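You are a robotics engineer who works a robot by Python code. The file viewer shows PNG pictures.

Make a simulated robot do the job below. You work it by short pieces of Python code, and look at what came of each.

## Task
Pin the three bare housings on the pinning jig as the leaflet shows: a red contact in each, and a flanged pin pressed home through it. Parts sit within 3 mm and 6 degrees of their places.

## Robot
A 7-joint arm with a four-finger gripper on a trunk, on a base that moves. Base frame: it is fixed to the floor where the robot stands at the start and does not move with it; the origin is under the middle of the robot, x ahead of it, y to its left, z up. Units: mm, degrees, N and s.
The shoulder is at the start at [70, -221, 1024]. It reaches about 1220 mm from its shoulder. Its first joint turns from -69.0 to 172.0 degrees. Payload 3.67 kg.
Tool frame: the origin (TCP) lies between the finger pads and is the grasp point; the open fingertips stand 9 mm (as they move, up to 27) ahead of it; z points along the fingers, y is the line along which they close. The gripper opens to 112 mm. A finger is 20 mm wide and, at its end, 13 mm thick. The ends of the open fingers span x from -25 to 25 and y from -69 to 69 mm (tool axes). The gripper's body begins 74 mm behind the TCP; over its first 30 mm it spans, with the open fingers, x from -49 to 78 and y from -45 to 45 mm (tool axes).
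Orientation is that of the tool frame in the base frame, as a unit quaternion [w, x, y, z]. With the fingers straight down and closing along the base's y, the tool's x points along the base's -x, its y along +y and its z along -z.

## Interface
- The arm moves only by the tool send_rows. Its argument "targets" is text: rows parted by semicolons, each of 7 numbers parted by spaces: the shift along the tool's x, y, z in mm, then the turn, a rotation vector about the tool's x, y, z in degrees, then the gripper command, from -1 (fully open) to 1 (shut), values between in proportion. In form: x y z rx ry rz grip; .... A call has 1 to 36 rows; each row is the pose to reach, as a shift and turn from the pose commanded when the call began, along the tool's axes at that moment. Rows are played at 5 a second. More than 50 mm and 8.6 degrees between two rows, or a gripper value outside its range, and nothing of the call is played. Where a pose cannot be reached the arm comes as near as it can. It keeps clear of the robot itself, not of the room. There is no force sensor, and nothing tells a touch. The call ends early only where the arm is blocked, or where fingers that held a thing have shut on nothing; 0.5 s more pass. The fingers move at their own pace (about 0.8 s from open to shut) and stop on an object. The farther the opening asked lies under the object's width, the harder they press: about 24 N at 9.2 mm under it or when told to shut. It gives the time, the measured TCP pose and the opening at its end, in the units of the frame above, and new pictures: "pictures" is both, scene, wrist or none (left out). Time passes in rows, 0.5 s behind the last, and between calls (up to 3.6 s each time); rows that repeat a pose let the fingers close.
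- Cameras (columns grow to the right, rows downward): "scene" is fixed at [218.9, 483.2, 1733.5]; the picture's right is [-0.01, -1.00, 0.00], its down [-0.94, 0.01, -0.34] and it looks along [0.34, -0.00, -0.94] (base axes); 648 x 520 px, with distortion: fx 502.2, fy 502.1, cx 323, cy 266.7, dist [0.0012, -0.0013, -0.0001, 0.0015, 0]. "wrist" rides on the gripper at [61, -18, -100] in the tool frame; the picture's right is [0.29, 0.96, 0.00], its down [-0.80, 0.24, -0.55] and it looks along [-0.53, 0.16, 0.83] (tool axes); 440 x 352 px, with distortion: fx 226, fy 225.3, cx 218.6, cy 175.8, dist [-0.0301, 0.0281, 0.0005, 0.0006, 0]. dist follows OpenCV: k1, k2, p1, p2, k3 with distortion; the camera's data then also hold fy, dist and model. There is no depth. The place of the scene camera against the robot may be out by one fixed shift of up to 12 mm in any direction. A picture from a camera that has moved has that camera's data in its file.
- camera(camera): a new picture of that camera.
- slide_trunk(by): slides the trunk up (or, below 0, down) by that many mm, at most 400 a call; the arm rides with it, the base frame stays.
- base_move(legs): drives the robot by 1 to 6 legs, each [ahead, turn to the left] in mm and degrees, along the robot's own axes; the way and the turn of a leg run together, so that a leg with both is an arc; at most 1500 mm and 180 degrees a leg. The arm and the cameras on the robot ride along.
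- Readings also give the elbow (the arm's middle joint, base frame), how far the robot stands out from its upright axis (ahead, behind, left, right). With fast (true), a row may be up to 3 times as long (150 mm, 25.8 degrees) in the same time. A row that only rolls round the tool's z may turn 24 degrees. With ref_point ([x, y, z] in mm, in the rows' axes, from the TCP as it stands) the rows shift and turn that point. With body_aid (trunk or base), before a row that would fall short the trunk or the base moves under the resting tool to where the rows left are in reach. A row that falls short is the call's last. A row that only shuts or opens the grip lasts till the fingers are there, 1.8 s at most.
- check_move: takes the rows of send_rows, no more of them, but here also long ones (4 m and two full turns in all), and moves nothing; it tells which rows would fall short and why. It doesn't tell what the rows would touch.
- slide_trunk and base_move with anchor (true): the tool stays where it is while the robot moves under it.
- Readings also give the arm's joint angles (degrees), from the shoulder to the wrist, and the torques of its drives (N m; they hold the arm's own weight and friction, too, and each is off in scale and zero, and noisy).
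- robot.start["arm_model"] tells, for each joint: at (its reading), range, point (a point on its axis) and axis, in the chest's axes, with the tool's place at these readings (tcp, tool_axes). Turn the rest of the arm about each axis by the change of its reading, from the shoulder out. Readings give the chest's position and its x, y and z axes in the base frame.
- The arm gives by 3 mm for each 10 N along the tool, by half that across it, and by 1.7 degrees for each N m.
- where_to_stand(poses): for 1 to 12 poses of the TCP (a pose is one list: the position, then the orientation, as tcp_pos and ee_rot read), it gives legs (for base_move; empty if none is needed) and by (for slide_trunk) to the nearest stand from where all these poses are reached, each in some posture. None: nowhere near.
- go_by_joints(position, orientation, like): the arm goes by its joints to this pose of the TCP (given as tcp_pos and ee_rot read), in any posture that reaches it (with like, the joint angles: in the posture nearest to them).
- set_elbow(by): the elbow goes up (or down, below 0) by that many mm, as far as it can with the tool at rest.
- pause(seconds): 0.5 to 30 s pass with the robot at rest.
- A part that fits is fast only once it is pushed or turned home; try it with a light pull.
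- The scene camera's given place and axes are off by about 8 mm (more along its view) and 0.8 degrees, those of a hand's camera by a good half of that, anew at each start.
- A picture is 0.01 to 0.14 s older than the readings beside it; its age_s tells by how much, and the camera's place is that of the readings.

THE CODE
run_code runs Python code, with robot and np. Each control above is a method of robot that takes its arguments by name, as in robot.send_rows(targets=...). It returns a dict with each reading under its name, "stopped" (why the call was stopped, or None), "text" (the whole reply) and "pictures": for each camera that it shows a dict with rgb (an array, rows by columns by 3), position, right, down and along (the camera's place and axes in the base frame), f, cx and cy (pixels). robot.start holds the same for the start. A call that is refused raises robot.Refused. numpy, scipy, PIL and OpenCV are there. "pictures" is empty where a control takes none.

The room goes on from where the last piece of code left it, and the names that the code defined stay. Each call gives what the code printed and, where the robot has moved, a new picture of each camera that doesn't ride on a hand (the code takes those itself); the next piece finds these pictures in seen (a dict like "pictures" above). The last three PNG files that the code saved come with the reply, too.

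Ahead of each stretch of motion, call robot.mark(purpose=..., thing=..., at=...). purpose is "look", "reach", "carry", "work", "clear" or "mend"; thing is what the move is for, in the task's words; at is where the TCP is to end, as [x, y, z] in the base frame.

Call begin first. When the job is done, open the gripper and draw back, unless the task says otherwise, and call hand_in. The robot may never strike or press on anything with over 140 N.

Request:
begin()

```text
The code runs in /workdir/runs/start0.
clock: 0.0
tcp_pos: [509.7, 171.8, 1143.0]
ee_rot: [0.0, 0.001, 1.0, 0.001]
grip_width: 112.1
joint angles: [169.6, -5.3, 43.7, 102.9, -3.7, -66.0, 45.3]
joint torques: [16.92, 20.97, 0.18, -22.41, -0.06, 0.16, 0.4]
elbow: [189.3, -147.0, 1526.5]
trunk travel left (down, up): [-472.0, 368.0]
robot x, y, heading: [-4.8, -1.4, -0.0]
stands out: [575.0, 280.0, 300.0, 300.0]
chest position: [-1.2, -0.2, 1023.2]
chest axes: [[1.0, 0.0, -0.0001], [0.0, 1.0, 0.0001], [0.0001, -0.0001, 1.0]]
at 0 s; pictures: scene
```

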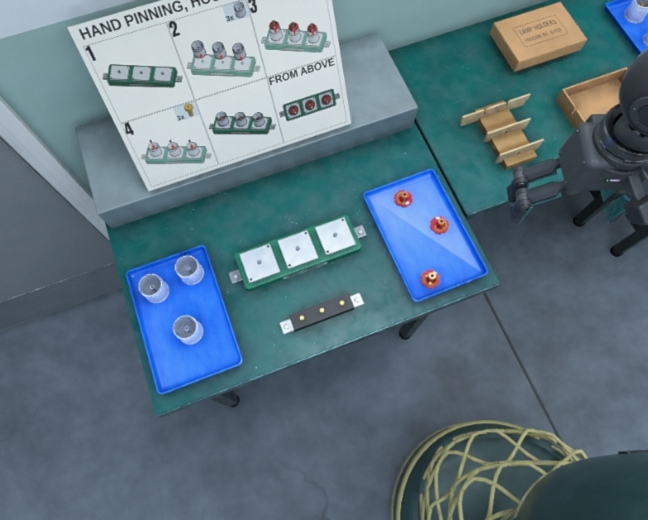

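```python
from PIL import Image
import cv2, json
print({k:v for k,v in robot.start.items() if k!='pictures'})
s=robot.camera(camera='scene'); w=robot.camera(camera='wrist')
ps=s['pictures']['scene']; pw=w['pictures']['wrist']
print({k:v for k,v in ps.items() if k!='rgb'});print({k:v for k,v in pw.items() if k!='rgb'})
def crop(p,box,sc,name):
    im=Image.fromarray(p['rgb'] if isinstance(p,dict) else p).crop(box)
    im=im.resize((int(im.width*sc),int(im.height*sc)),Image.LANCZOS); im.save(name)
crop(ps,(60,0,370,200),4.5,'a.png')
crop(ps,(110,160,510,410),3.5,'b.png')
crop(pw,(0,0,440,352),2,'c.png')
```

```text
{'stopped': None, 'text': 'clock: 0.0\ntcp_pos: [509.7, 171.8, 1143.0]\nee_rot: [0.0, 0.001, 1.0, 0.001]\ngrip_width: 112.1\njoint angles: [169.6, -5.3, 43.7, 102.9, -3.7, -66.0, 45.3]\njoint torques: [16.92, 20.97, 0.18, -22.41, -0.06, 0.16, 0.4]\nelbow: [189.3, -147.0, 1526.5]\ntrunk travel left (down, up): [-472.0, 368.0]\nrobot x, y, heading: [-4.8, -1.4, -0.0]\nstands out: [575.0, 280.0, 300.0, 300.0]\nchest position: [-1.2, -0.2, 1023.2]\nchest axes: [[1.0, 0.0, -0.0001], [0.0, 1.0, 0.0001], [0.0001, -0.0001, 1.0]]', 'clock': 0.0, 'tcp_pos': [509.7, 171.8, 1143.0], 'ee_rot': [0.0, 0.001, 1.0, 0.001], 'grip_width': 112.1, 'joint angles': [169.6, -5.3, 43.7, 102.9, -3.7, -66.0, 45.3], 'joint torques': [16.92, 20.97, 0.18, -22.41, -0.06, 0.16, 0.4], 'elbow': [189.3, -147.0, 1526.5], 'trunk travel left (down, up)': [-472.0, 368.0], 'robot x, y, heading': [-4.8, -1.4, -0.0], 'stands out': [575.0, 280.0, 300.0, 300.0], 'chest position': [-1.2, -0.2, 1023.2], 'chest axes': [[1.0, 0.0, -0.0001], [0.0, 1.0, 0.0001], [0.0001, -0.0001, 1.0]], 'arm_model': {'at': [169.6, -5.26, 43.69, 102.88, -3.74, -66.0, 45.34], 'range': [[-66.0, 170.0], [-23.0, 147.0], [-147.0, 147.0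], [2.0, 144.0], [-164.0, 164.0], [-115.0, 115.0], [-172.0, 172.0]], 'point': [[69.9, -136.1, 0.1], [69.9, -221.4, 0.1], [97.9, -207.1, 152.9], [188.9, -148.5, 502.4], [299.6, -39.7, 473.3], [509.2, 172.4, 340.6], [509.2, 172.5, 285.6]], 'axis': [[0.0, -1.0, 0.0001], [0.9836, 0.0, -0.1805], [0.1797, 0.0918, 0.9794], [-0.6914, 0.72, 0.0594], [0.642, 0.6501, -0.4064], [0.7115, -0.7026, 0.0002], [0.0003, 0.0001, -1.0]], 'slides': [False, False, False, False, False, False, False], 'tcp': [509.3, 172.5, 119.1], 'tool_axes': [[-1.0, -0.0005, -0.0003], [-0.0005, 1.0, 0.0001], [0.0003, 0.0001, -1.0]]}}
{'position': array([ 218.9,  483.2, 1733.5]), 'right': array([-0.0143, -0.9999,  0.    ]), 'down': array([-0.941 ,  0.0134, -0.338 ]), 'along': array([ 0.338 , -0.0048, -0.9411]), 'f': 502.2, 'cx': 323.0, 'cy': 266.7, 'fy': 502.1, 'dist': array([ 0.0012, -0.0013, -0.0001,  0.0015,  0.    ]), 'model': 'radial', 'age_s': 0.015}
{'position': array([ 448.6,  153. , 1241.6]), 'right': array([-2.889e-01,  9.574e-01,  4.000e-04]), 'down': array([0.7965, 0.2401, 0.5549]), 'along': array([ 0.5312,  0.1606, -0.8319]), 'f': 226.0, 'cx': 218.6, 'cy': 175.8, 'fy': 225.3, 'dist': array([-0.0301,  0.0281,  0.0005,  0.0006,  0.    ]), 'model': 'radial', 'age_s': 0.038}
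at 0 s; pictures: a.png, b.png, c.png
```

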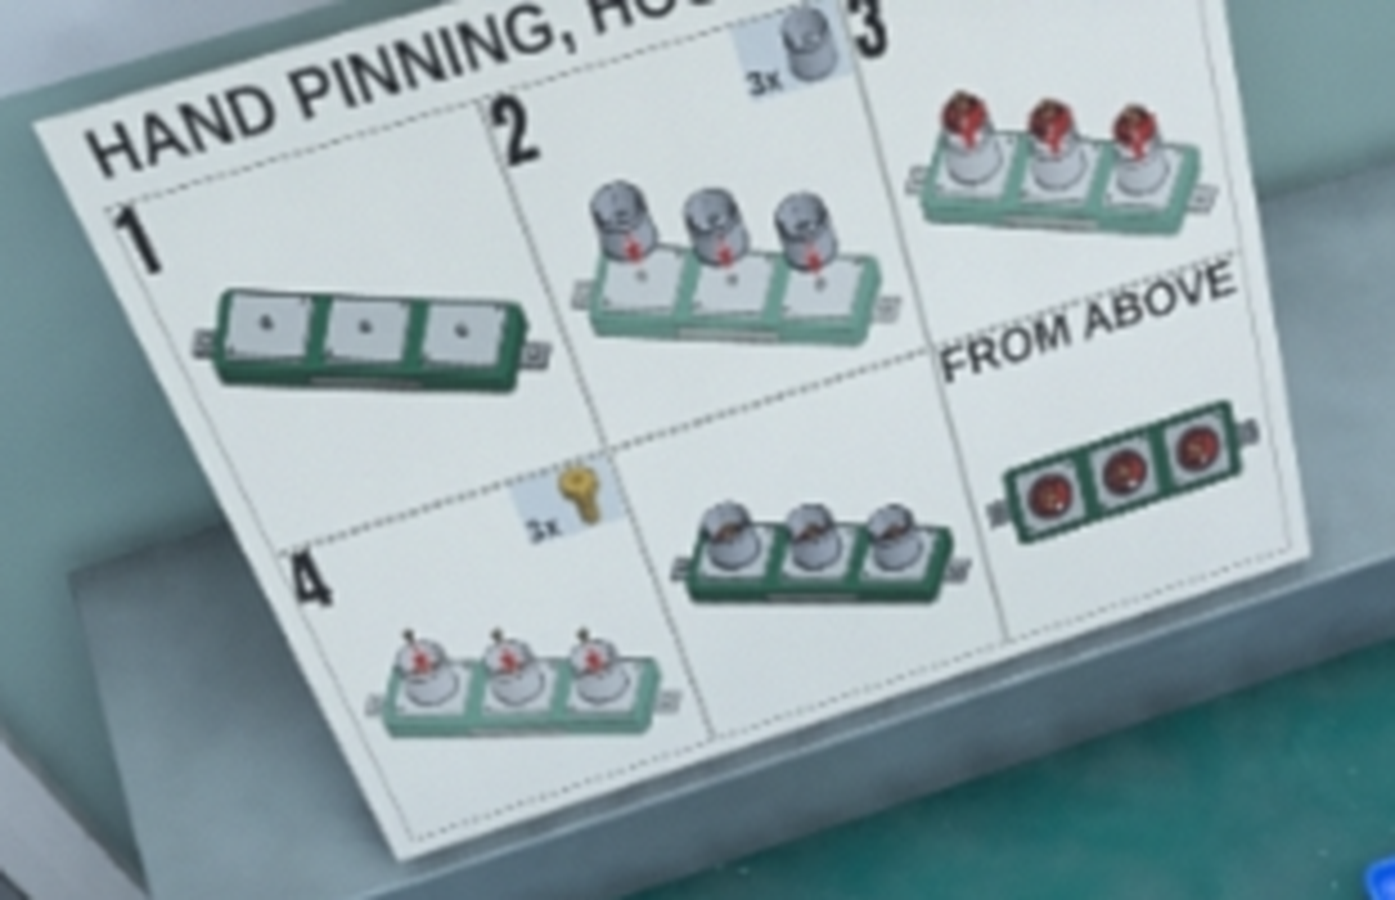

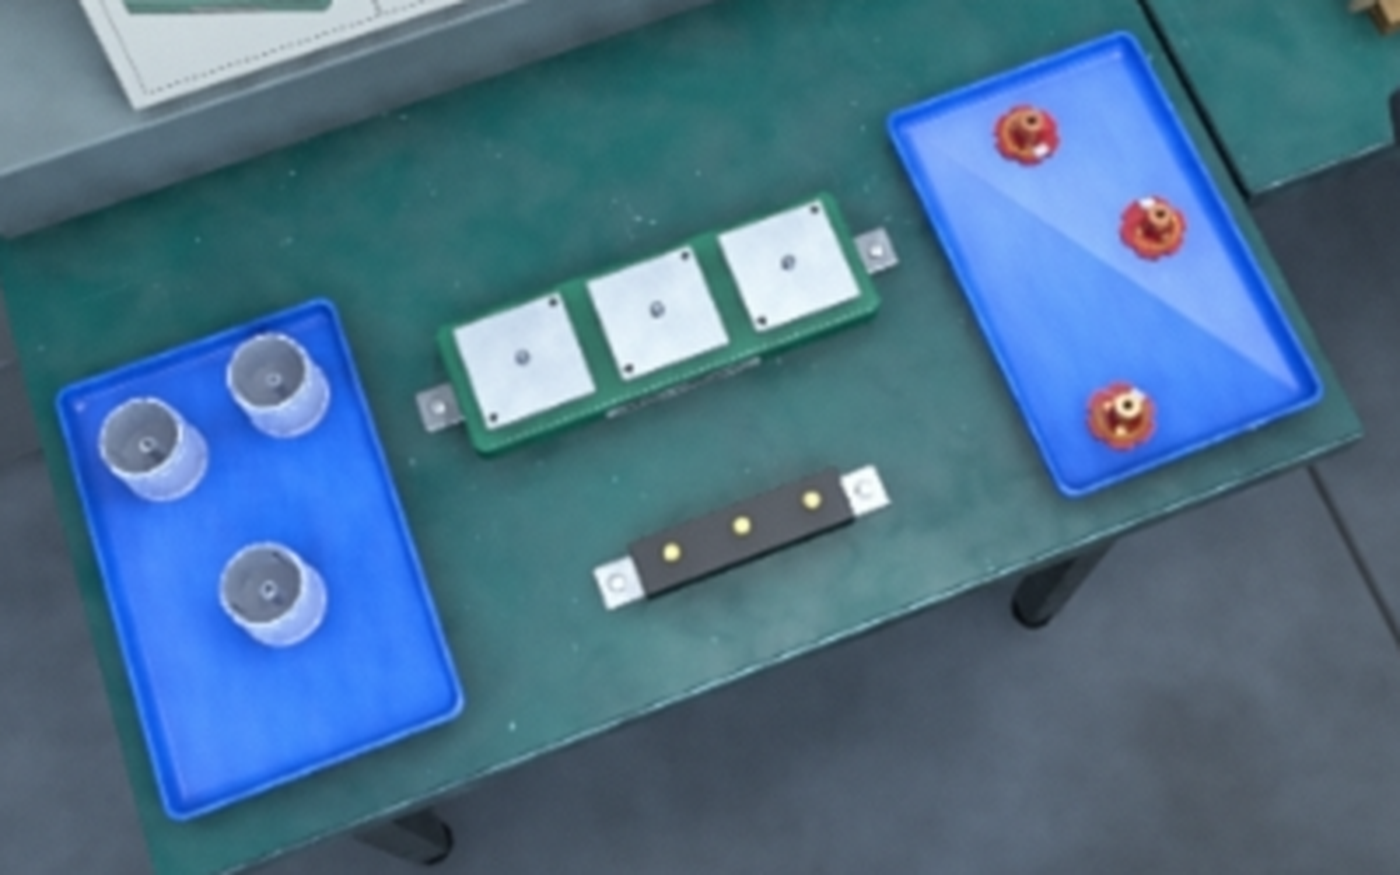

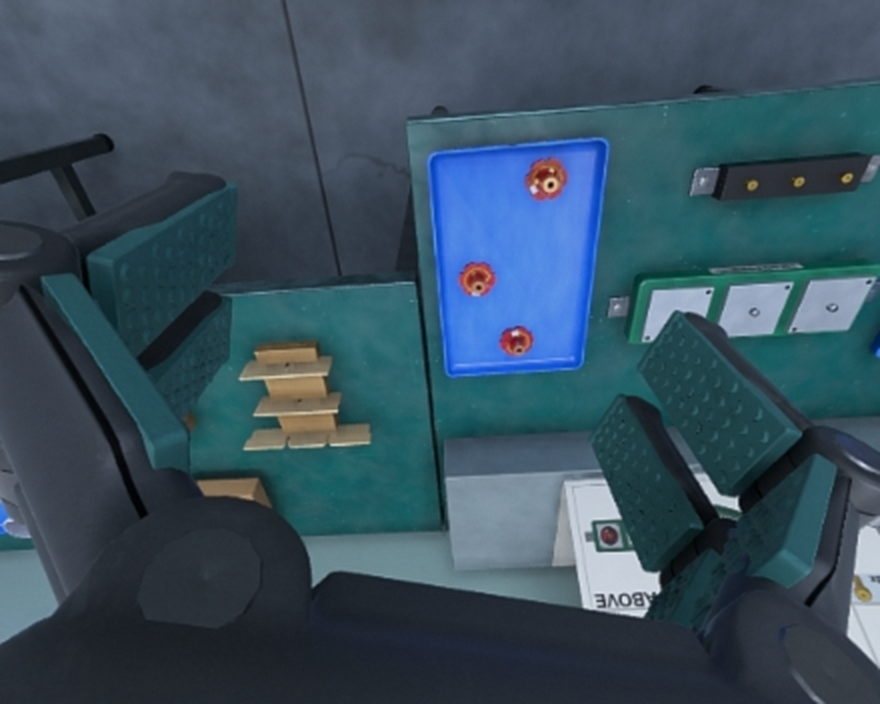

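```python
from scipy.spatial.transform import Rotation as Rot
from scipy.optimize import least_squares
def KD(p): return np.array([[p['f'],0,p['cx']],[0,p['fy'],p['cy']],[0,0,1.]]),np.array(p['dist'],float)
def Rc(p):
    R=np.array([p['right'],p['down'],p['along']],float).T
    u,_,vt=np.linalg.svd(R); return u@vt
def ray(p,uv):
    K,D=KD(p); n=cv2.undistortPoints(np.array([[uv]],float),K,D)[0,0]
    d=Rc(p)@np.array([n[0],n[1],1]); return np.array(p['position'],float),d/np.linalg.norm(d)
def proj(p,P):
    K,D=KD(p); P=np.atleast_2d(P).astype(float); c=(P-p['position'])@Rc(p)
    return cv2.projectPoints(c,np.zeros(3),np.zeros(3),K,D)[0][:,0]
def onz(p,uv,z):
    o,d=ray(p,uv); return o+d*(z-o[2])/d[2]
def tri(obs):
    A=np.zeros((3,3));b=np.zeros(3);rs=[ray(p,uv) for p,uv in obs]
    for o,d in rs:
        M=np.eye(3)-np.outer(d,d);A+=M;b+=M@o
    P=np.linalg.solve(A,b)
    return P,[round(float(np.linalg.norm(np.cross(P-o,d))),1) for o,d in rs]
np.set_printoptions(precision=2,suppress=True,linewidth=160)
S=lambda x,y:(110+x/3.5-.5,160+y/3.5-.5); W=lambda x,y:(x/2-.5,y/2-.5)
for n,a,b in [('pin3',S(812,499),W(752,185)),('pin2',S(742,525),W(799,181)),('pin1',S(671,552),W(847,178)),('j3',S(788,263),W(686,314)),('j2',S(657,309),W(755,312)),('j1',S(522,357),W(832,307)),('c1',S(1128,405),W(549,185)),('c2',S(1160,214),W(479,287)),('c3',S(1031,121),W(518,350)),('jigscrew',S(877,251),W(618,306)),('pinscrew',S(865,489),W(704,182)),('tablecorner',S(1361,435),W(408,119))]:
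    print(n,*tri([(ps,a),(pw,b)]))
ps0,pw0=ps,pw
crop(pw,(200,50,440,200),6,'a.png')
crop(ps,(380,175,470,300),8,'b.png')
crop(ps,(125,240,225,355),8,'c.png')
```

```text
pin3 [465.55 443.76 836.64] [5.5, 5.5]
pin2 [451.66 480.76 836.18] [5.9, 5.9]
pin1 [438.09 518.19 835.54] [5.5, 5.5]
j3 [592.72 454.7  848.54] [8.3, 8.3]
j2 [571.5  526.53 840.47] [6.8, 6.8]
j1 [545.21 599.54 838.04] [7.1, 7.1]
c1 [515.65 273.38 839.33] [4.5, 4.5]
c2 [625.92 247.25 839.93] [5.6, 5.6]
c3 [688.31 314.5  832.78] [6.0, 6.0]
jigscrew [615.3  403.23 815.56] [6.7, 6.7]
pinscrew [476.35 414.15 817.15] [5.3, 5.3]
tablecorner [502.58 144.17 823.65] [4.3, 4.3]
at 0 s; pictures: a.png, b.png, c.png
```

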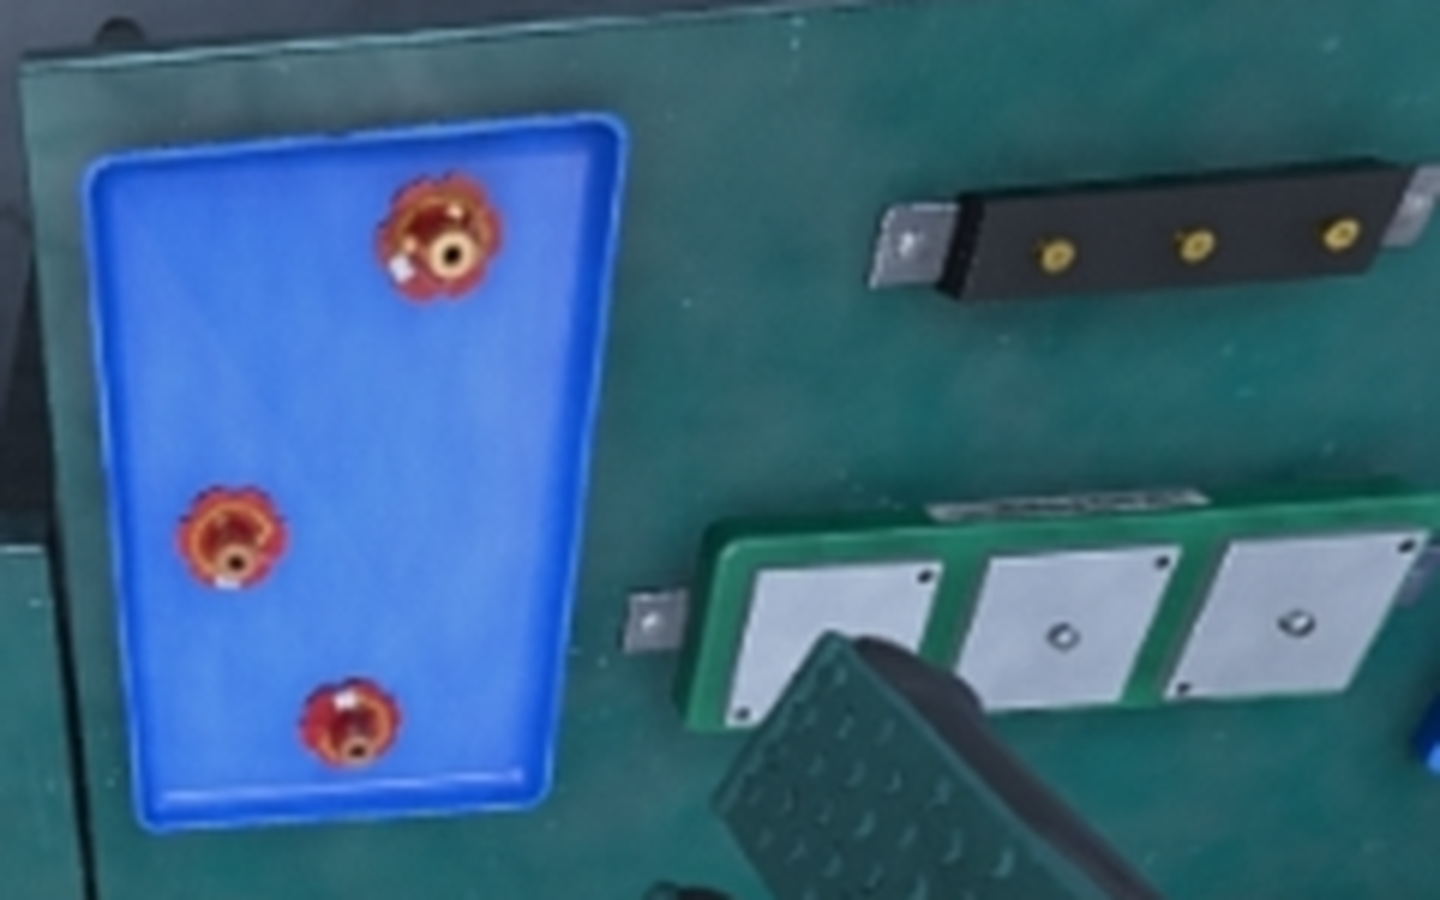

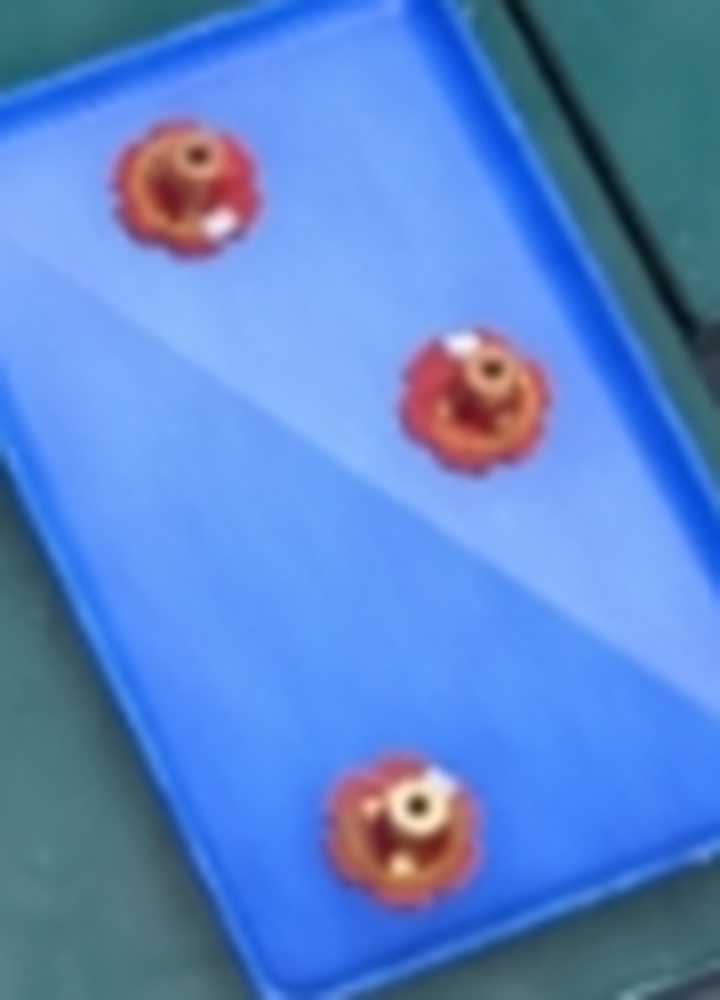

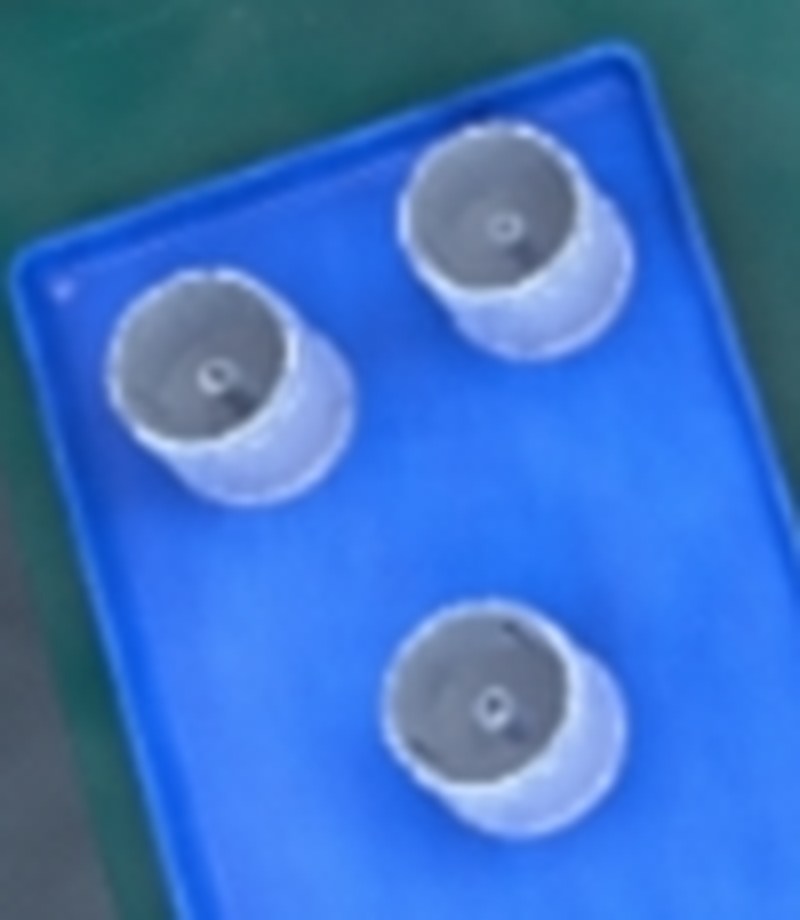

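```python
def snap(cam,n=6):
    L=[robot.camera(camera=cam)['pictures'][cam] for i in range(n)]
    p=dict(L[0]); p['f32']=np.mean([q['rgb'].astype(float) for q in L],0); p['rgb']=p['f32'].round().astype(np.uint8)
    p['sd']=np.std([q['rgb'].astype(float) for q in L],0).mean()
    return p
ps0=snap('scene',12); pw0=snap('wrist',12); print(ps0['sd'],pw0['sd'])
def sharp(p,s=1.0,a=1.2):
    f=p['f32']; return np.clip(f+a*(f-cv2.GaussianBlur(f,(0,0),s)),0,255).astype(np.uint8)
sh=sharp(ps0)
crop(sh,(270,75,350,130),16,'a.png')
crop(sh,(180,0,345,85),9,'b.png')
crop(sh,(130,95,285,175),9,'c.png')
print(robot.camera(camera='scene')['text'])
```

```text
0.7166410313145407 4.27652903550367
taken
at 0 s; pictures: a.png, b.png, c.png
```

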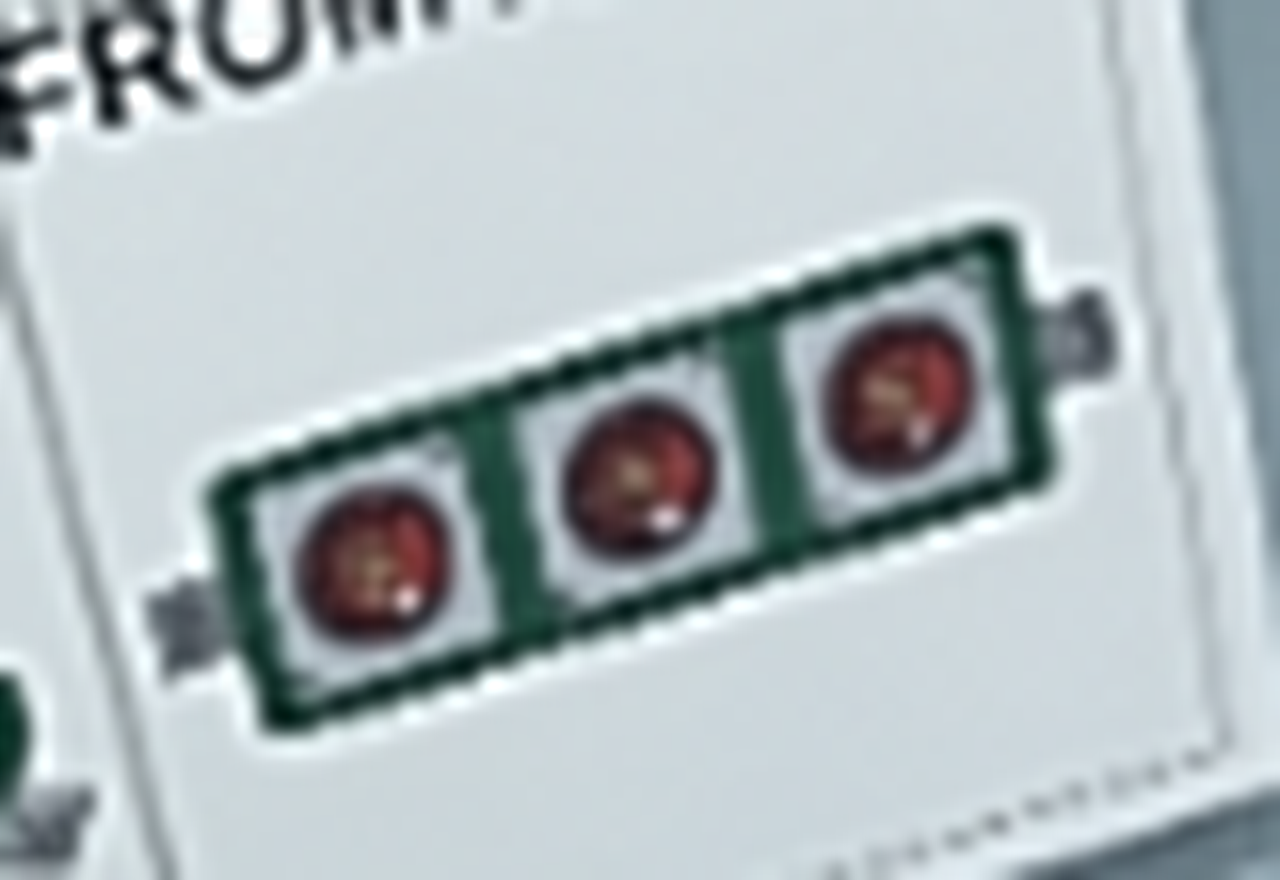

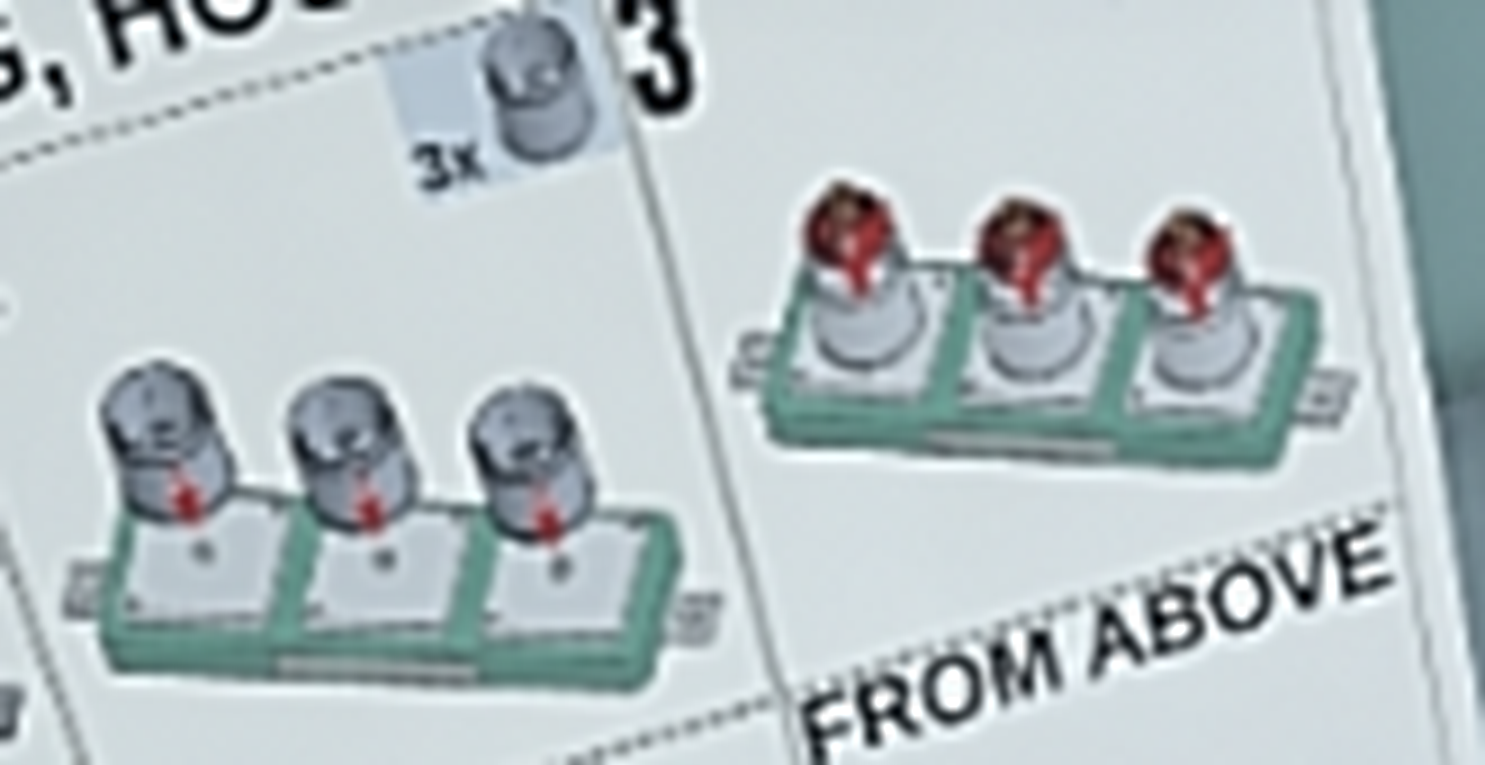

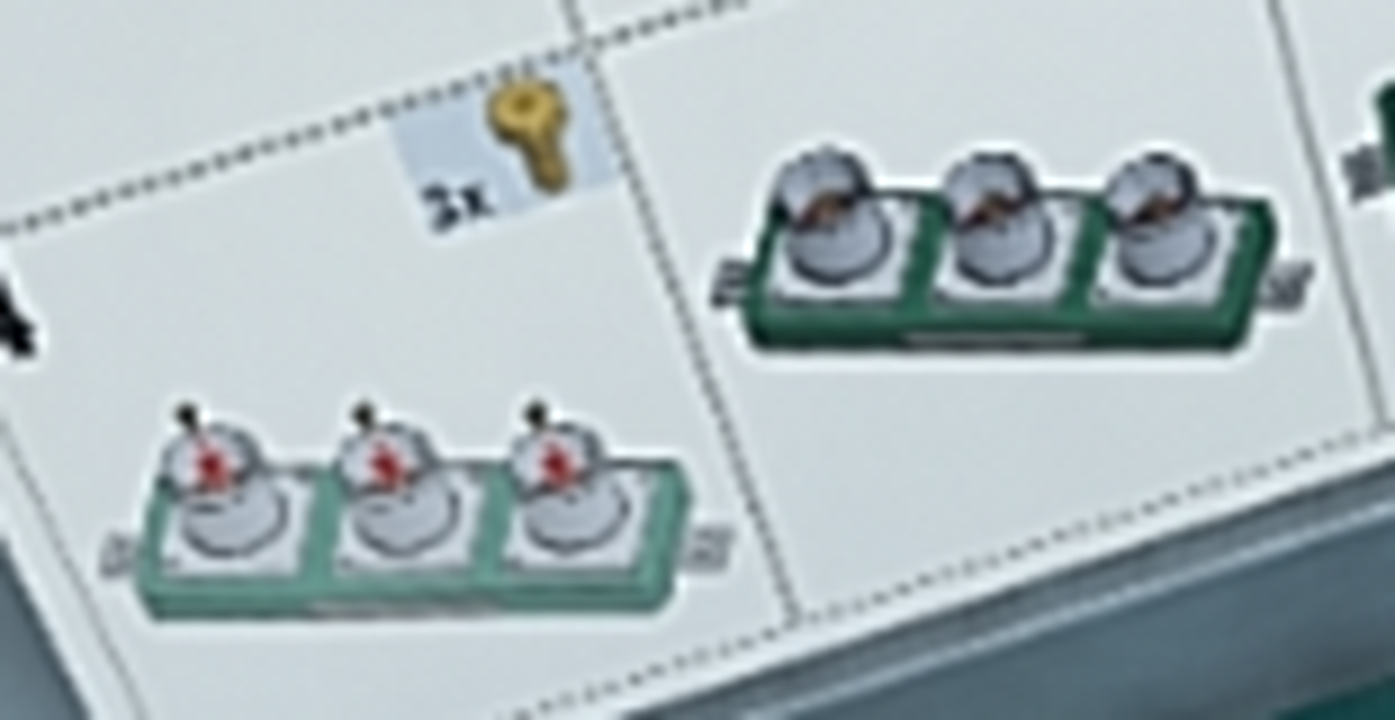

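```python
H8=lambda x,y:(125+x/8-.5,240+y/8-.5)
for n,t,b in [('hA',H8(492,207),H8(540,268)),('hB',H8(203,357),H8(260,413)),('hC',H8(479,694),H8(530,740))]:
    print(n,onz(ps0,t,860),onz(ps0,t,870),onz(ps0,b,820))
print('rim dia',np.linalg.norm(onz(ps0,H8(383,694),865)-onz(ps0,H8(577,694),865)))
C8=lambda x,y:(380+x/8-.5,175+y/8-.5)
print('contact dia',np.linalg.norm(onz(ps0,C8(324,830),820)-onz(ps0,C8(482,830),820)))
def Rdown(yaw):  # yaw: heading of the tool's -x (side away from the camera)
    return Rot.from_euler('z',yaw,degrees=True).as_matrix()@np.diag([-1.,1,-1])
def quat(R):
    q=Rot.from_matrix(R).as_quat(); return [float(q[3]),float(q[0]),float(q[1]),float(q[2])]
def q2R(q): return Rot.from_quat([q[1],q[2],q[3],q[0]]).as_matrix()
poses=[[500,790,850],[540,730,850],[430,715,850],[500,790,960],[570,527,900],[515,273,850],[626,247,850],[688,314,850],[450,480,850]]
print(robot.where_to_stand(poses=[p+quat(Rdown(20)) for p in poses])['text'])
am=robot.start['arm_model']
def fk(q):
    R=np.eye(3);t=np.zeros(3);pts=[]
    for i in range(7):
        a=np.array(am['axis'][i]);p=np.array(am['point'][i]);pts.append(R@p+t)
        Ri=Rot.from_rotvec(a/np.linalg.norm(a)*np.radians(q[i]-am['at'][i])).as_matrix()
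        t=t+R@(p-Ri@p);R=R@Ri
    return R@np.array(am['tcp'])+t,R@np.array(am['tool_axes']).T,np.array(pts)
P=np.array(am['point']);print(np.linalg.norm(P[3]-P[1]),np.linalg.norm(P[5]-P[3]))
crop(pw0,(0,0,440,352),3,'a.png')
crop(sharp(pw0),(275,225,345,315),10,'b.png')
```

```text
hA [538.83 732.39 860.  ] [535.16 729.54 870.  ] [537.67 731.02 820.  ]
hB [503.28 795.65 860.  ] [500.02 792.07 870.  ] [502.12 794.96 820.  ]
hC [423.85 726.33 860.  ] [421.51 723.55 870.  ] [422.23 724.82 820.  ]
rim dia 42.83437786703986
contact dia 37.78173956860734
legs: [[0.0, -90.0], [-375.0, 0.0], [0.0, 105.0]]
by: 0.0
521.3259057441899 481.4022642240063
at 0 s; pictures: scene, a.png, b.png
```

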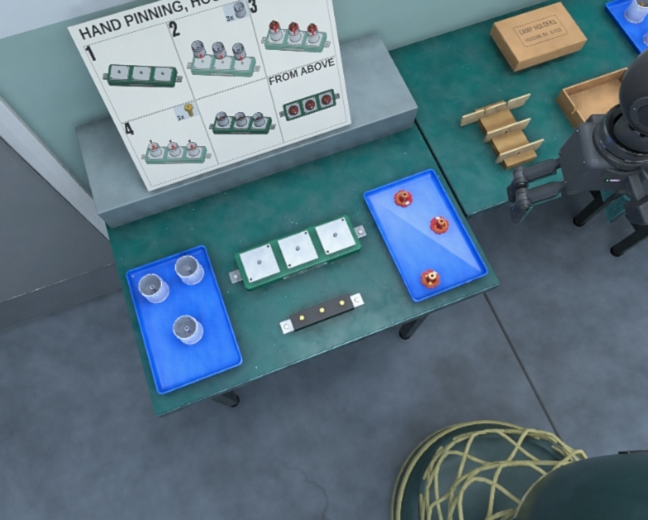

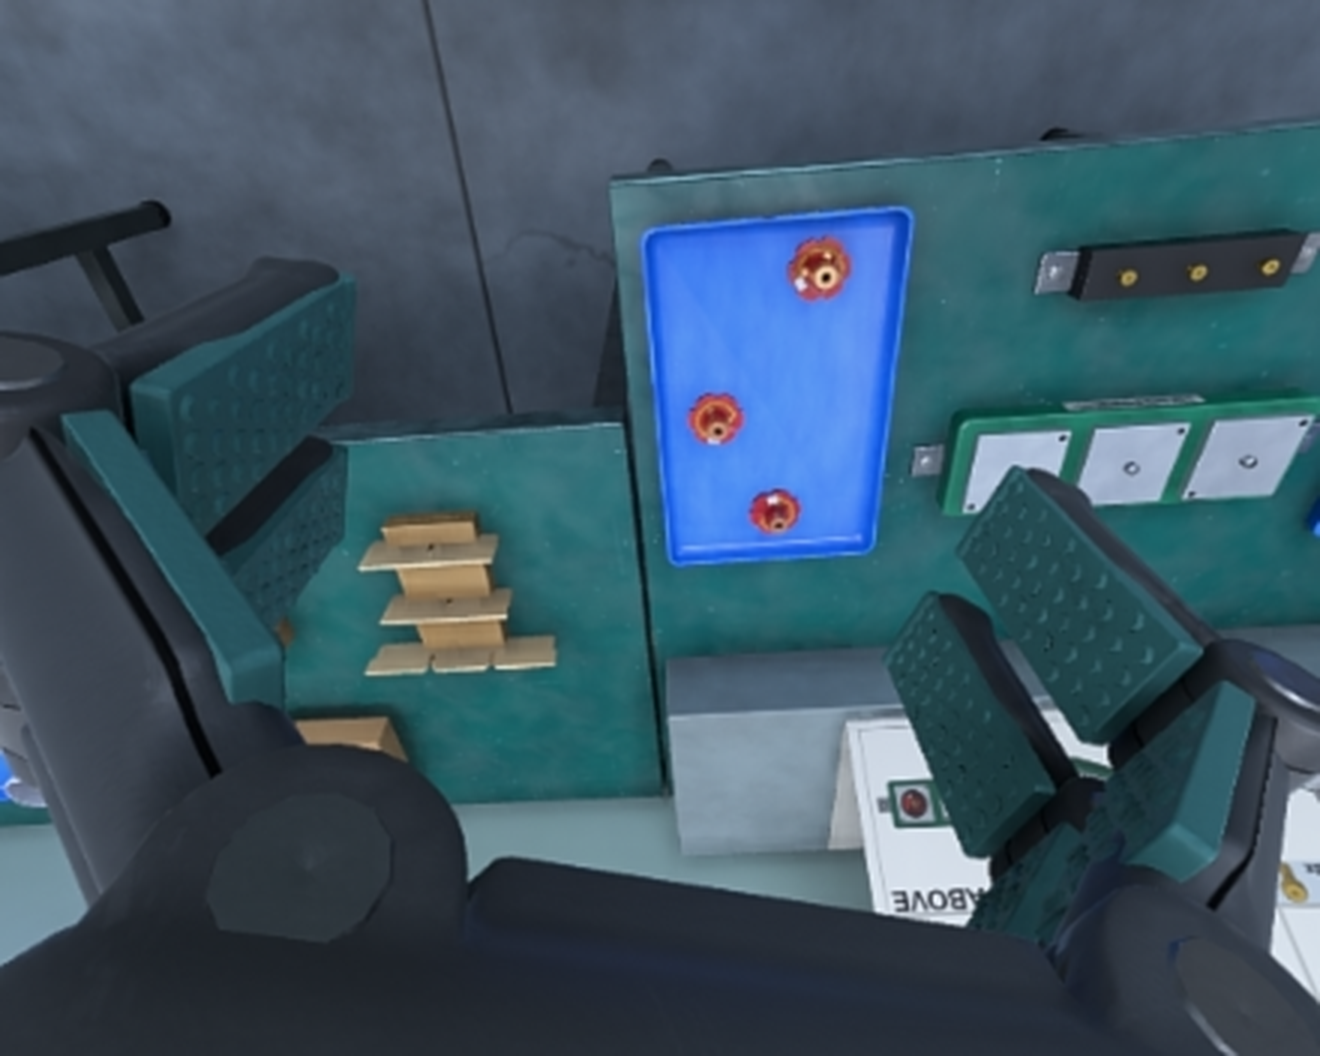

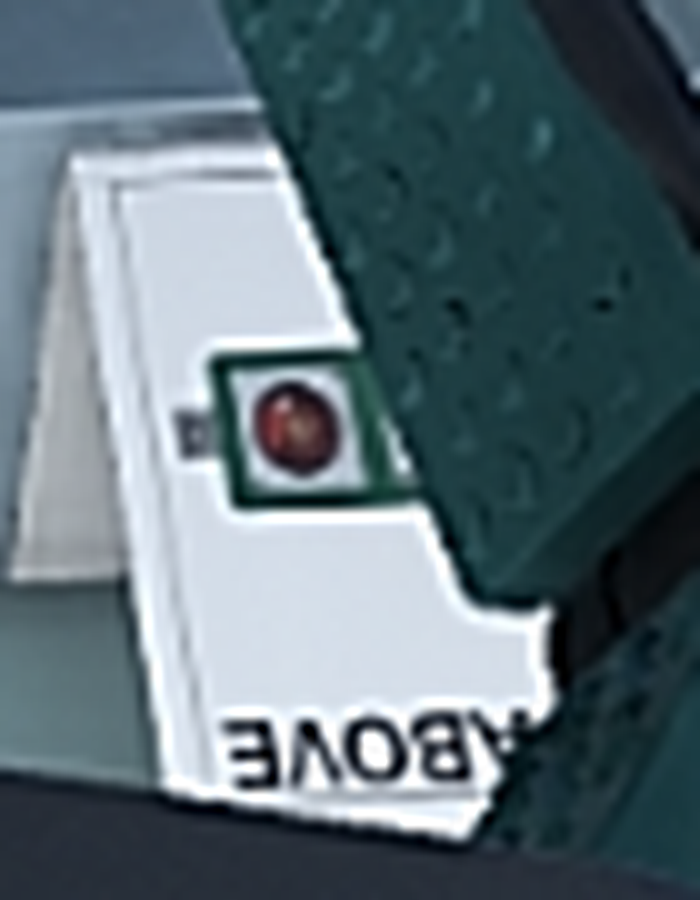

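```python
L16=lambda x,y:(270+x/16-.5,75+y/16-.5)
src=np.float32([L16(200,478),L16(1008,220),L16(1057,478),L16(268,740)])
# real jig outline
J=[onz(ps0,S(*a),838) for a in [(436,326),(832,190),(883,300),(482,446)]]
print(np.linalg.norm(J[0]-J[1]),np.linalg.norm(J[1]-J[2]),J)
dst=np.float32([[-115,-38],[115,-38],[115,38],[-115,38]])*5+[700,250]
Hm=cv2.getPerspectiveTransform(src,dst.astype(np.float32))
Image.fromarray(cv2.warpPerspective(ps0['rgb'],Hm,(1400,500),flags=cv2.INTER_LANCZOS4)).save('a.png')
lo,hi=np.array(am['range']).T
def ik(P,R,base,q0,wq=0.02):
    Rb=Rot.from_euler('z',base[2],degrees=True).as_matrix(); Pc=Rb.T@(np.array(P)-[base[0],base[1],base[3]]);Rcx=Rb.T@R
    def f(q):
        t,Rr,_=fk(q); return np.r_[t-Pc,300*Rot.from_matrix(Rr@Rcx.T).as_rotvec(),wq*(q-q0)]
    r=least_squares(f,np.clip(q0,lo+1e-3,hi-1e-3),bounds=(lo,hi)); return r.x,np.linalg.norm(r.fun[:6]),Rb@fk(r.x)[2][3]+[base[0],base[1],base[3]]
for base in [(0,0,75,1023),(30,200,75,1023),(0,375,15,1023),(40,250,60,1023),(0,330,45,1023)]:
    print(base)
    for p in poses:
        q,e,el=ik(p,Rdown(20),base,np.array(am['at']));print('  ',p,q.round(0),round(e,1),el.round(0))
```

```text
232.94051282445534 72.02222578722194 [array([571.54, 648.52, 838.  ]), array([650.53, 429.39, 838.  ]), array([583.36, 403.39, 838.  ]), array([502.36, 620.81, 838.  ])]
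(0, 0, 75, 1023)
   [500, 790, 850] [130.   9.   5.  78. -13. -54.  59.] 0.0 [ 415.  391. 1328.]
   [540, 730, 850] [135.  12.   2.  86. -13. -50.  56.] 0.0 [ 439.  354. 1355.]
   [430, 715, 850] [139.   5.   4.  94.  -8. -45.  61.] 0.0 [ 365.  358. 1388.]
   [500, 790, 960] [136.  10.   7.  75. -13. -63.  59.] 0.0 [ 410.  356. 1370.]
   [570, 527, 900] [155.  16. -11. 111. -15. -41.  50.] 0.0 [ 441.  208. 1458.]
   [515, 273, 850] [168.  14. -29. 143. -17. -21.  40.] 0.0 [ 402.  102. 1507.]
   [626, 247, 850] [170.  22. -39. 134. -23. -26.  32.] 0.0 [ 466.   62. 1486.]
   [688, 314, 850] [165.  26. -34. 122. -23. -33.  34.] 0.0 [ 509.   89. 1458.]
   [450, 480, 850] [155.   7.  -7. 126.  -8. -29.  52.] 0.0 [ 365.  232. 1476.]
(30, 200, 75, 1023)
   [500, 790, 850] [147.   8.  -3. 111.  -9. -36.  55.] 0.0 [ 414.  488. 1437.]
   [540, 730, 850] [151.  12.  -8. 116. -11. -34.  52.] 0.0 [ 439.  450. 1450.]
   [430, 715, 850] [154.   3.  -2. 124.  -4. -29.  55.] 0.0 [ 360.  457. 1472.]
   [500, 790, 960] [156.   9.  -2. 108. -10. -48.  56.] 0.0 [ 404.  423. 1478.]
   [570, 527, 900] [170.  13. -26. 135. -13. -31.  39.] 0.0 [ 418.  293. 1514.]
   [515, 273, 850] [170.  12. -61. 144.   6. -31. -12.] 93.9 [ 423.  275. 1515.]
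   [626, 247, 850] [170.  14. -69. 144.  13. -21. -27.] 9.2 [ 438.  265. 1511.]
   [688, 314, 850] [170.  18. -60. 136.  -0. -23.  -6.] 0.0 [ 471.  260. 1498.]
   [450, 480, 850] [165.   4. -20. 144.   3. -24.  32.] 38.9 [ 356.  361. 1513.]
(0, 375, 15, 1023)
   [500, 790, 850] [146. -23.  39.  97.  -8. -43.  45.] 0.0 [ 344.  470. 1396.]
   [540, 730, 850] [146. -18.  35. 101. -10. -41.  41.] 0.0 [ 369.  432. 1408.]
   [430, 715, 850] [154. -20.  42. 112.  -6. -35.  45.] 0.0 [ 298.  437. 1442.]
   [500, 790, 960] [153. -19.  41.  94.  -6. -53.  43.] 0.0 [ 314.  429. 1440.]
   [570, 527, 900] [154.  -1.  27. 119. -18. -39.  34.] 0.0 [ 370.  267. 1474.]
   [515, 273, 850] [162.  13.   4. 141. -34. -25.  26.] 0.0 [ 341.  121. 1494.]
   [626, 247, 850] [156.  20.   3. 128. -37. -33.  21.] 0.0 [ 395.   73. 1456.]
   [688, 314, 850] [149.  17.  10. 118. -33. -38.  22.] 0.0 [ 440.  116. 1434.]
   [450, 480, 850] [159.  -4.  29. 136. -16. -24.  38.] 0.0 [ 319.  290. 1494.]
(40, 250, 60, 1023)
   [500, 790, 850] [146.  -1.  10. 110.  -7. -37.  54.] 0.0 [ 410.  486. 1434.]
   [540, 730, 850] [149.   3.   5. 115.  -9. -34.  51.] 0.0 [ 437.  449. 1448.]
   [430, 715, 850] [153.  -5.  12. 123.  -3. -30.  55.] 0.0 [ 357.  454. 1469.]
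   [500, 790, 960] [154.   1.  11. 107.  -8. -48.  55.] 0.0 [ 396.  423. 1476.]
   [570, 527, 900] [167.  11.  -9. 134. -16. -32.  43.] 0.0 [ 432.  280. 1511.]
   [515, 273, 850] [168.  10. -43. 144.   1. -31.  -5.] 95.4 [ 430.  253. 1515.]
   [626, 247, 850] [170.  13. -51. 144.  -0. -21. -12.] 12.0 [ 446.  223. 1512.]
   [688, 314, 850] [170.  19. -41. 137. -18. -24.  13.] 0.0 [ 489.  200. 1495.]
   [450, 480, 850] [164.  -0.  -4. 144.   3. -24.  34.] 34.1 [ 356.  354. 1513.]
(0, 330, 45, 1023)
   [500, 790, 850] [146.  -6.  18. 109.  -8. -37.  50.] 0.0 [ 385.  493. 1432.]
   [540, 730, 850] [148.  -1.  14. 114. -12. -35.  47.] 0.0 [ 412.  452. 1443.]
   [430, 715, 850] [154.  -7.  20. 123.  -5. -30.  50.] 0.0 [ 335.  460. 1469.]
   [500, 790, 960] [154.  -3.  20. 106.  -8. -48.  50.] 0.0 [ 363.  433. 1474.]
   [570, 527, 900] [163.  11.   0. 131. -20. -34.  39.] 0.0 [ 406.  280. 1501.]
   [515, 273, 850] [170.  13. -33. 144. -12. -27.   1.] 51.6 [ 387.  208. 1512.]
   [626, 247, 850] [170.  18. -38. 139. -20. -23.   2.] 0.0 [ 415.  173. 1498.]
   [688, 314, 850] [168.  26. -26. 130. -34. -31.  22.] 0.0 [ 470.  143. 1465.]
   [450, 480, 850] [164.   2.   3. 144.  -8. -22.  34.] 18.3 [ 347.  337. 1512.]
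at 0 s; pictures: a.png
```

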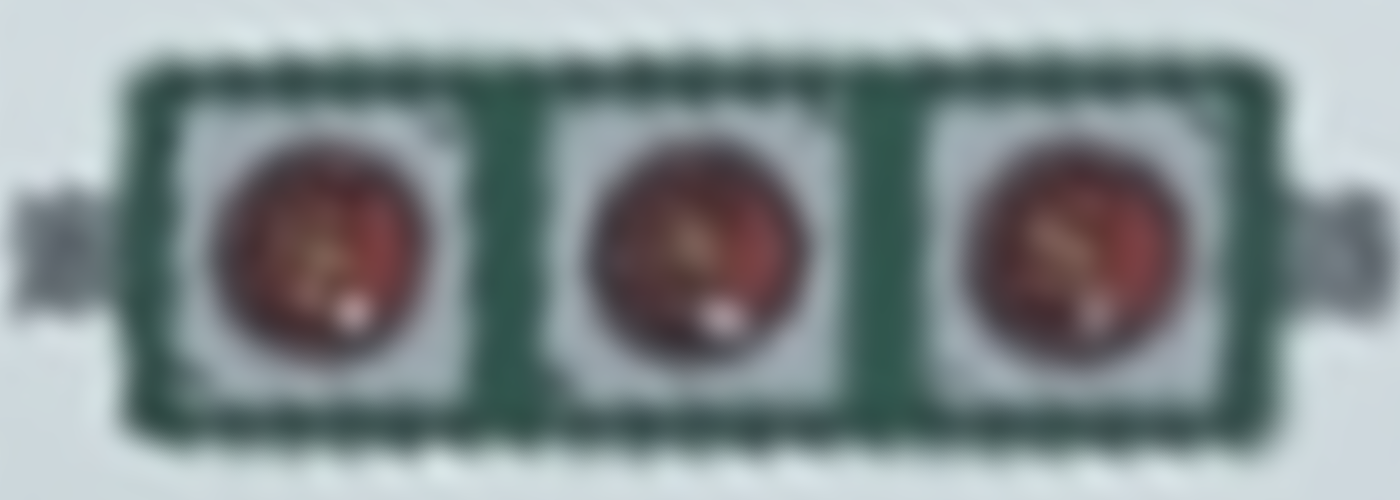

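```python
q=np.array(am['at'])
for h in range(0,61,15):
    q,e,el=ik([509.7,171.8,1143],Rdown(0),(-4.8,-1.4,h,1023),q);print(h,q.round(0),round(e,1),el.round(0))
W10=lambda x,y:(275+x/10-.5,225+y/10-.5)
print(tri([(ps0,L16(898,395)),(pw0,W10(297,428))]))
print(tri([(ps0,(60+1310/4.5-.5,556/4.5-.5)),(pw0,W10(72,152))]))
crop(ps0,(380,0,648,260),4,'a.png')
```

```text
0 [169.  -5.  43. 102.  -4. -66.  45.] 0.0 [ 188. -149. 1524.]
15 [170.   5.  36. 110. -11. -66.  55.] 0.0 [ 242. -193. 1530.]
30 [170.  24.  35. 117. -27. -70.  73.] 0.0 [ 361. -267. 1495.]
45 [170.  49.  40. 124. -43. -86.  95.] 0.0 [ 530. -309. 1375.]
60 [ 170.   73.   51.  129.  -50. -108.  115.] 0.0 [ 672. -249. 1197.]
(array([838.83, 471.8 , 934.15]), [7.5, 7.5])
(array([823.03, 421.43, 879.27]), [7.8, 7.8])
at 0 s; pictures: a.png
```

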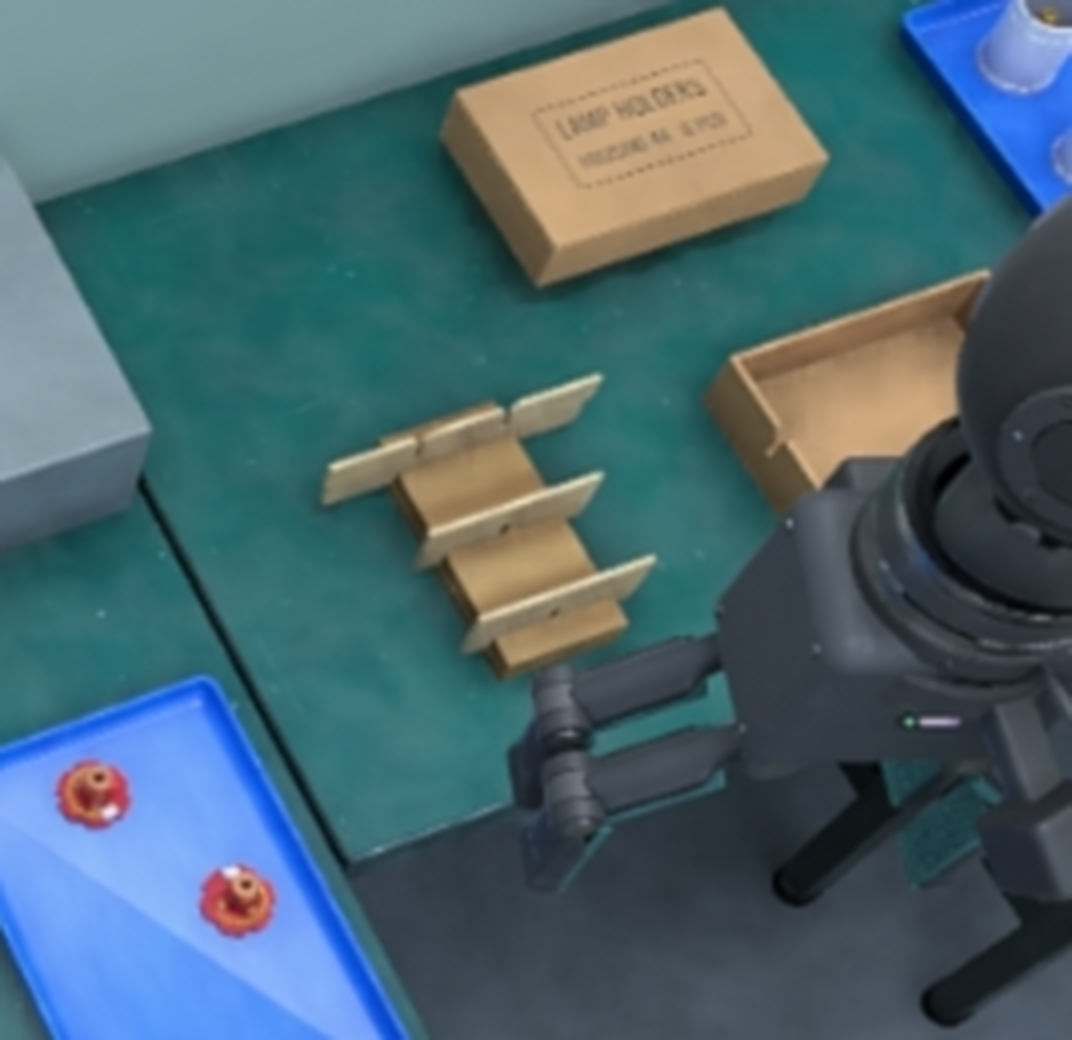

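```python
from scipy.interpolate import PchipInterpolator
ST={'P':np.array(robot.start['tcp_pos'],float),'R':Rdown(0),'g':-1.0,'last':robot.start}
PICS={}
def yaw_of(R): return np.degrees(np.arctan2(-R[1,0],-R[0,0]))
def g_of(w): return float(np.clip(1-2*w/112,-1,1))
def rows_txt(L):
    out=[]
    for P,R,g in L:
        d=ST['R'].T@(np.array(P)-ST['P']); rv=Rot.from_matrix(ST['R'].T@R).as_rotvec(degrees=True)
        out.append(' '.join('%.3f'%v for v in [*d,*rv])+' %.4f'%g)
    return '; '.join(out)
def report(r):
    ST['last']=r; R=q2R(r['ee_rot'])
    print('t',r['clock'],'tcp',r['tcp_pos'],'cmd',ST['P'].round(1),'yaw %.1f'%yaw_of(R),'rot err',Rot.from_matrix(R@ST['R'].T).as_rotvec(degrees=True).round(2),'w',r['grip_width'],'stopped',r['stopped']);print('   q',r['joint angles'],'tau',r['joint torques'],'chest',r['chest position'])
def play(L):
    r=robot.send_rows(targets=rows_txt(L))
    ST['P'],ST['R'],ST['g']=np.array(L[-1][0],float),L[-1][1],L[-1][2]
    report(r)
    if r['stopped']: print(r['text'])
    return r
def path(pts,R1=None,g1=None,v=38,w=7,blend=30,start=None,rspan=(0,1),gspan=(0,1),nmin=2):
    P0,R0,g0=start or (ST['P'],ST['R'],ST['g'])
    R1=R0 if R1 is None else R1; g1=g0 if g1 is None else g1
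    Q=[np.array(P0,float)]+[np.array(p,float) for p in pts]; D=[Q[0]]
    for i in range(1,len(Q)-1):
        a,b=Q[i-1]-Q[i],Q[i+1]-Q[i]; la,lb=np.linalg.norm(a),np.linalg.norm(b)
        A=Q[i]+a/la*min(blend,la/2);B=Q[i]+b/lb*min(blend,lb/2)
        for t in np.linspace(0,1,12): D.append((1-t)**2*A+2*t*(1-t)*Q[i]+t*t*B)
    D.append(Q[-1]);D=np.array(D); s=np.r_[0,np.cumsum(np.linalg.norm(np.diff(D,axis=0),axis=1))]
    rv=Rot.from_matrix(R0.T@R1).as_rotvec(); ang=np.degrees(np.linalg.norm(rv))
    n=int(max(nmin,np.ceil(1.34*s[-1]/v),np.ceil(1.34*ang/w/(rspan[1]-rspan[0]))))
    L=[]
    for k in range(1,n+1):
        t=k/n; a=.25; f=(t*t/(2*a) if t<a else (1-a-(1-t)**2/(2*a) if t>1-a else t-a/2))/(1-a)
        P=np.array([np.interp(f*s[-1],s,D[:,j]) for j in range(3)])
        fr=np.clip((f-rspan[0])/(rspan[1]-rspan[0]),0,1); fg=np.clip((f-gspan[0])/(gspan[1]-gspan[0]),0,1)
        L.append((P,R0@Rot.from_rotvec(rv*fr).as_matrix(),g0+(g1-g0)*fg))
    return L
def wpic(name,n=6,sc=3,out='w.png'):
    p=snap('wrist',n); r=ST['last']; p['tcp']=np.array(r['tcp_pos']);p['R']=q2R(r['ee_rot']);p['w']=r['grip_width'];p['cmdP']=ST['P'].copy();p['cmdR']=ST['R'].copy()
    PICS[name]=p
    if out: crop(p,(0,0,440,352),sc,out)
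    return p
pw0['tcp']=ST['P'].copy();pw0['R']=q2R(robot.start['ee_rot']);pw0['cmdP']=ST['P'].copy();pw0['cmdR']=ST['R'].copy();PICS['p0']=pw0
robot.mark(purpose='reach',thing='bare housing',at=[610,350,1000])
L=path([[610,350,1000]],Rdown(5))
print(robot.check_move(targets=rows_txt(L))['text'])
play(L); p=wpic('p1'); print(p['R'].T@(p['position']-p['tcp']))
```

```text
every row is in reach
t 2.3 tcp [609.6, 350.1, 999.4] cmd [ 610.  350. 1000.] yaw 5.2 rot err [-0.01  0.23  0.16] w 112.1 stopped None
   q [137.7, -14.4, 58.0, 80.4, -30.7, -67.4, 62.2] tau [30.41, 25.9, 6.16, -20.29, -0.03, 0.25, 0.31] chest [-1.3, -0.1, 1022.7]
[ 61.51 -18.56 -99.16]
at 2 s; pictures: scene, w.png
```

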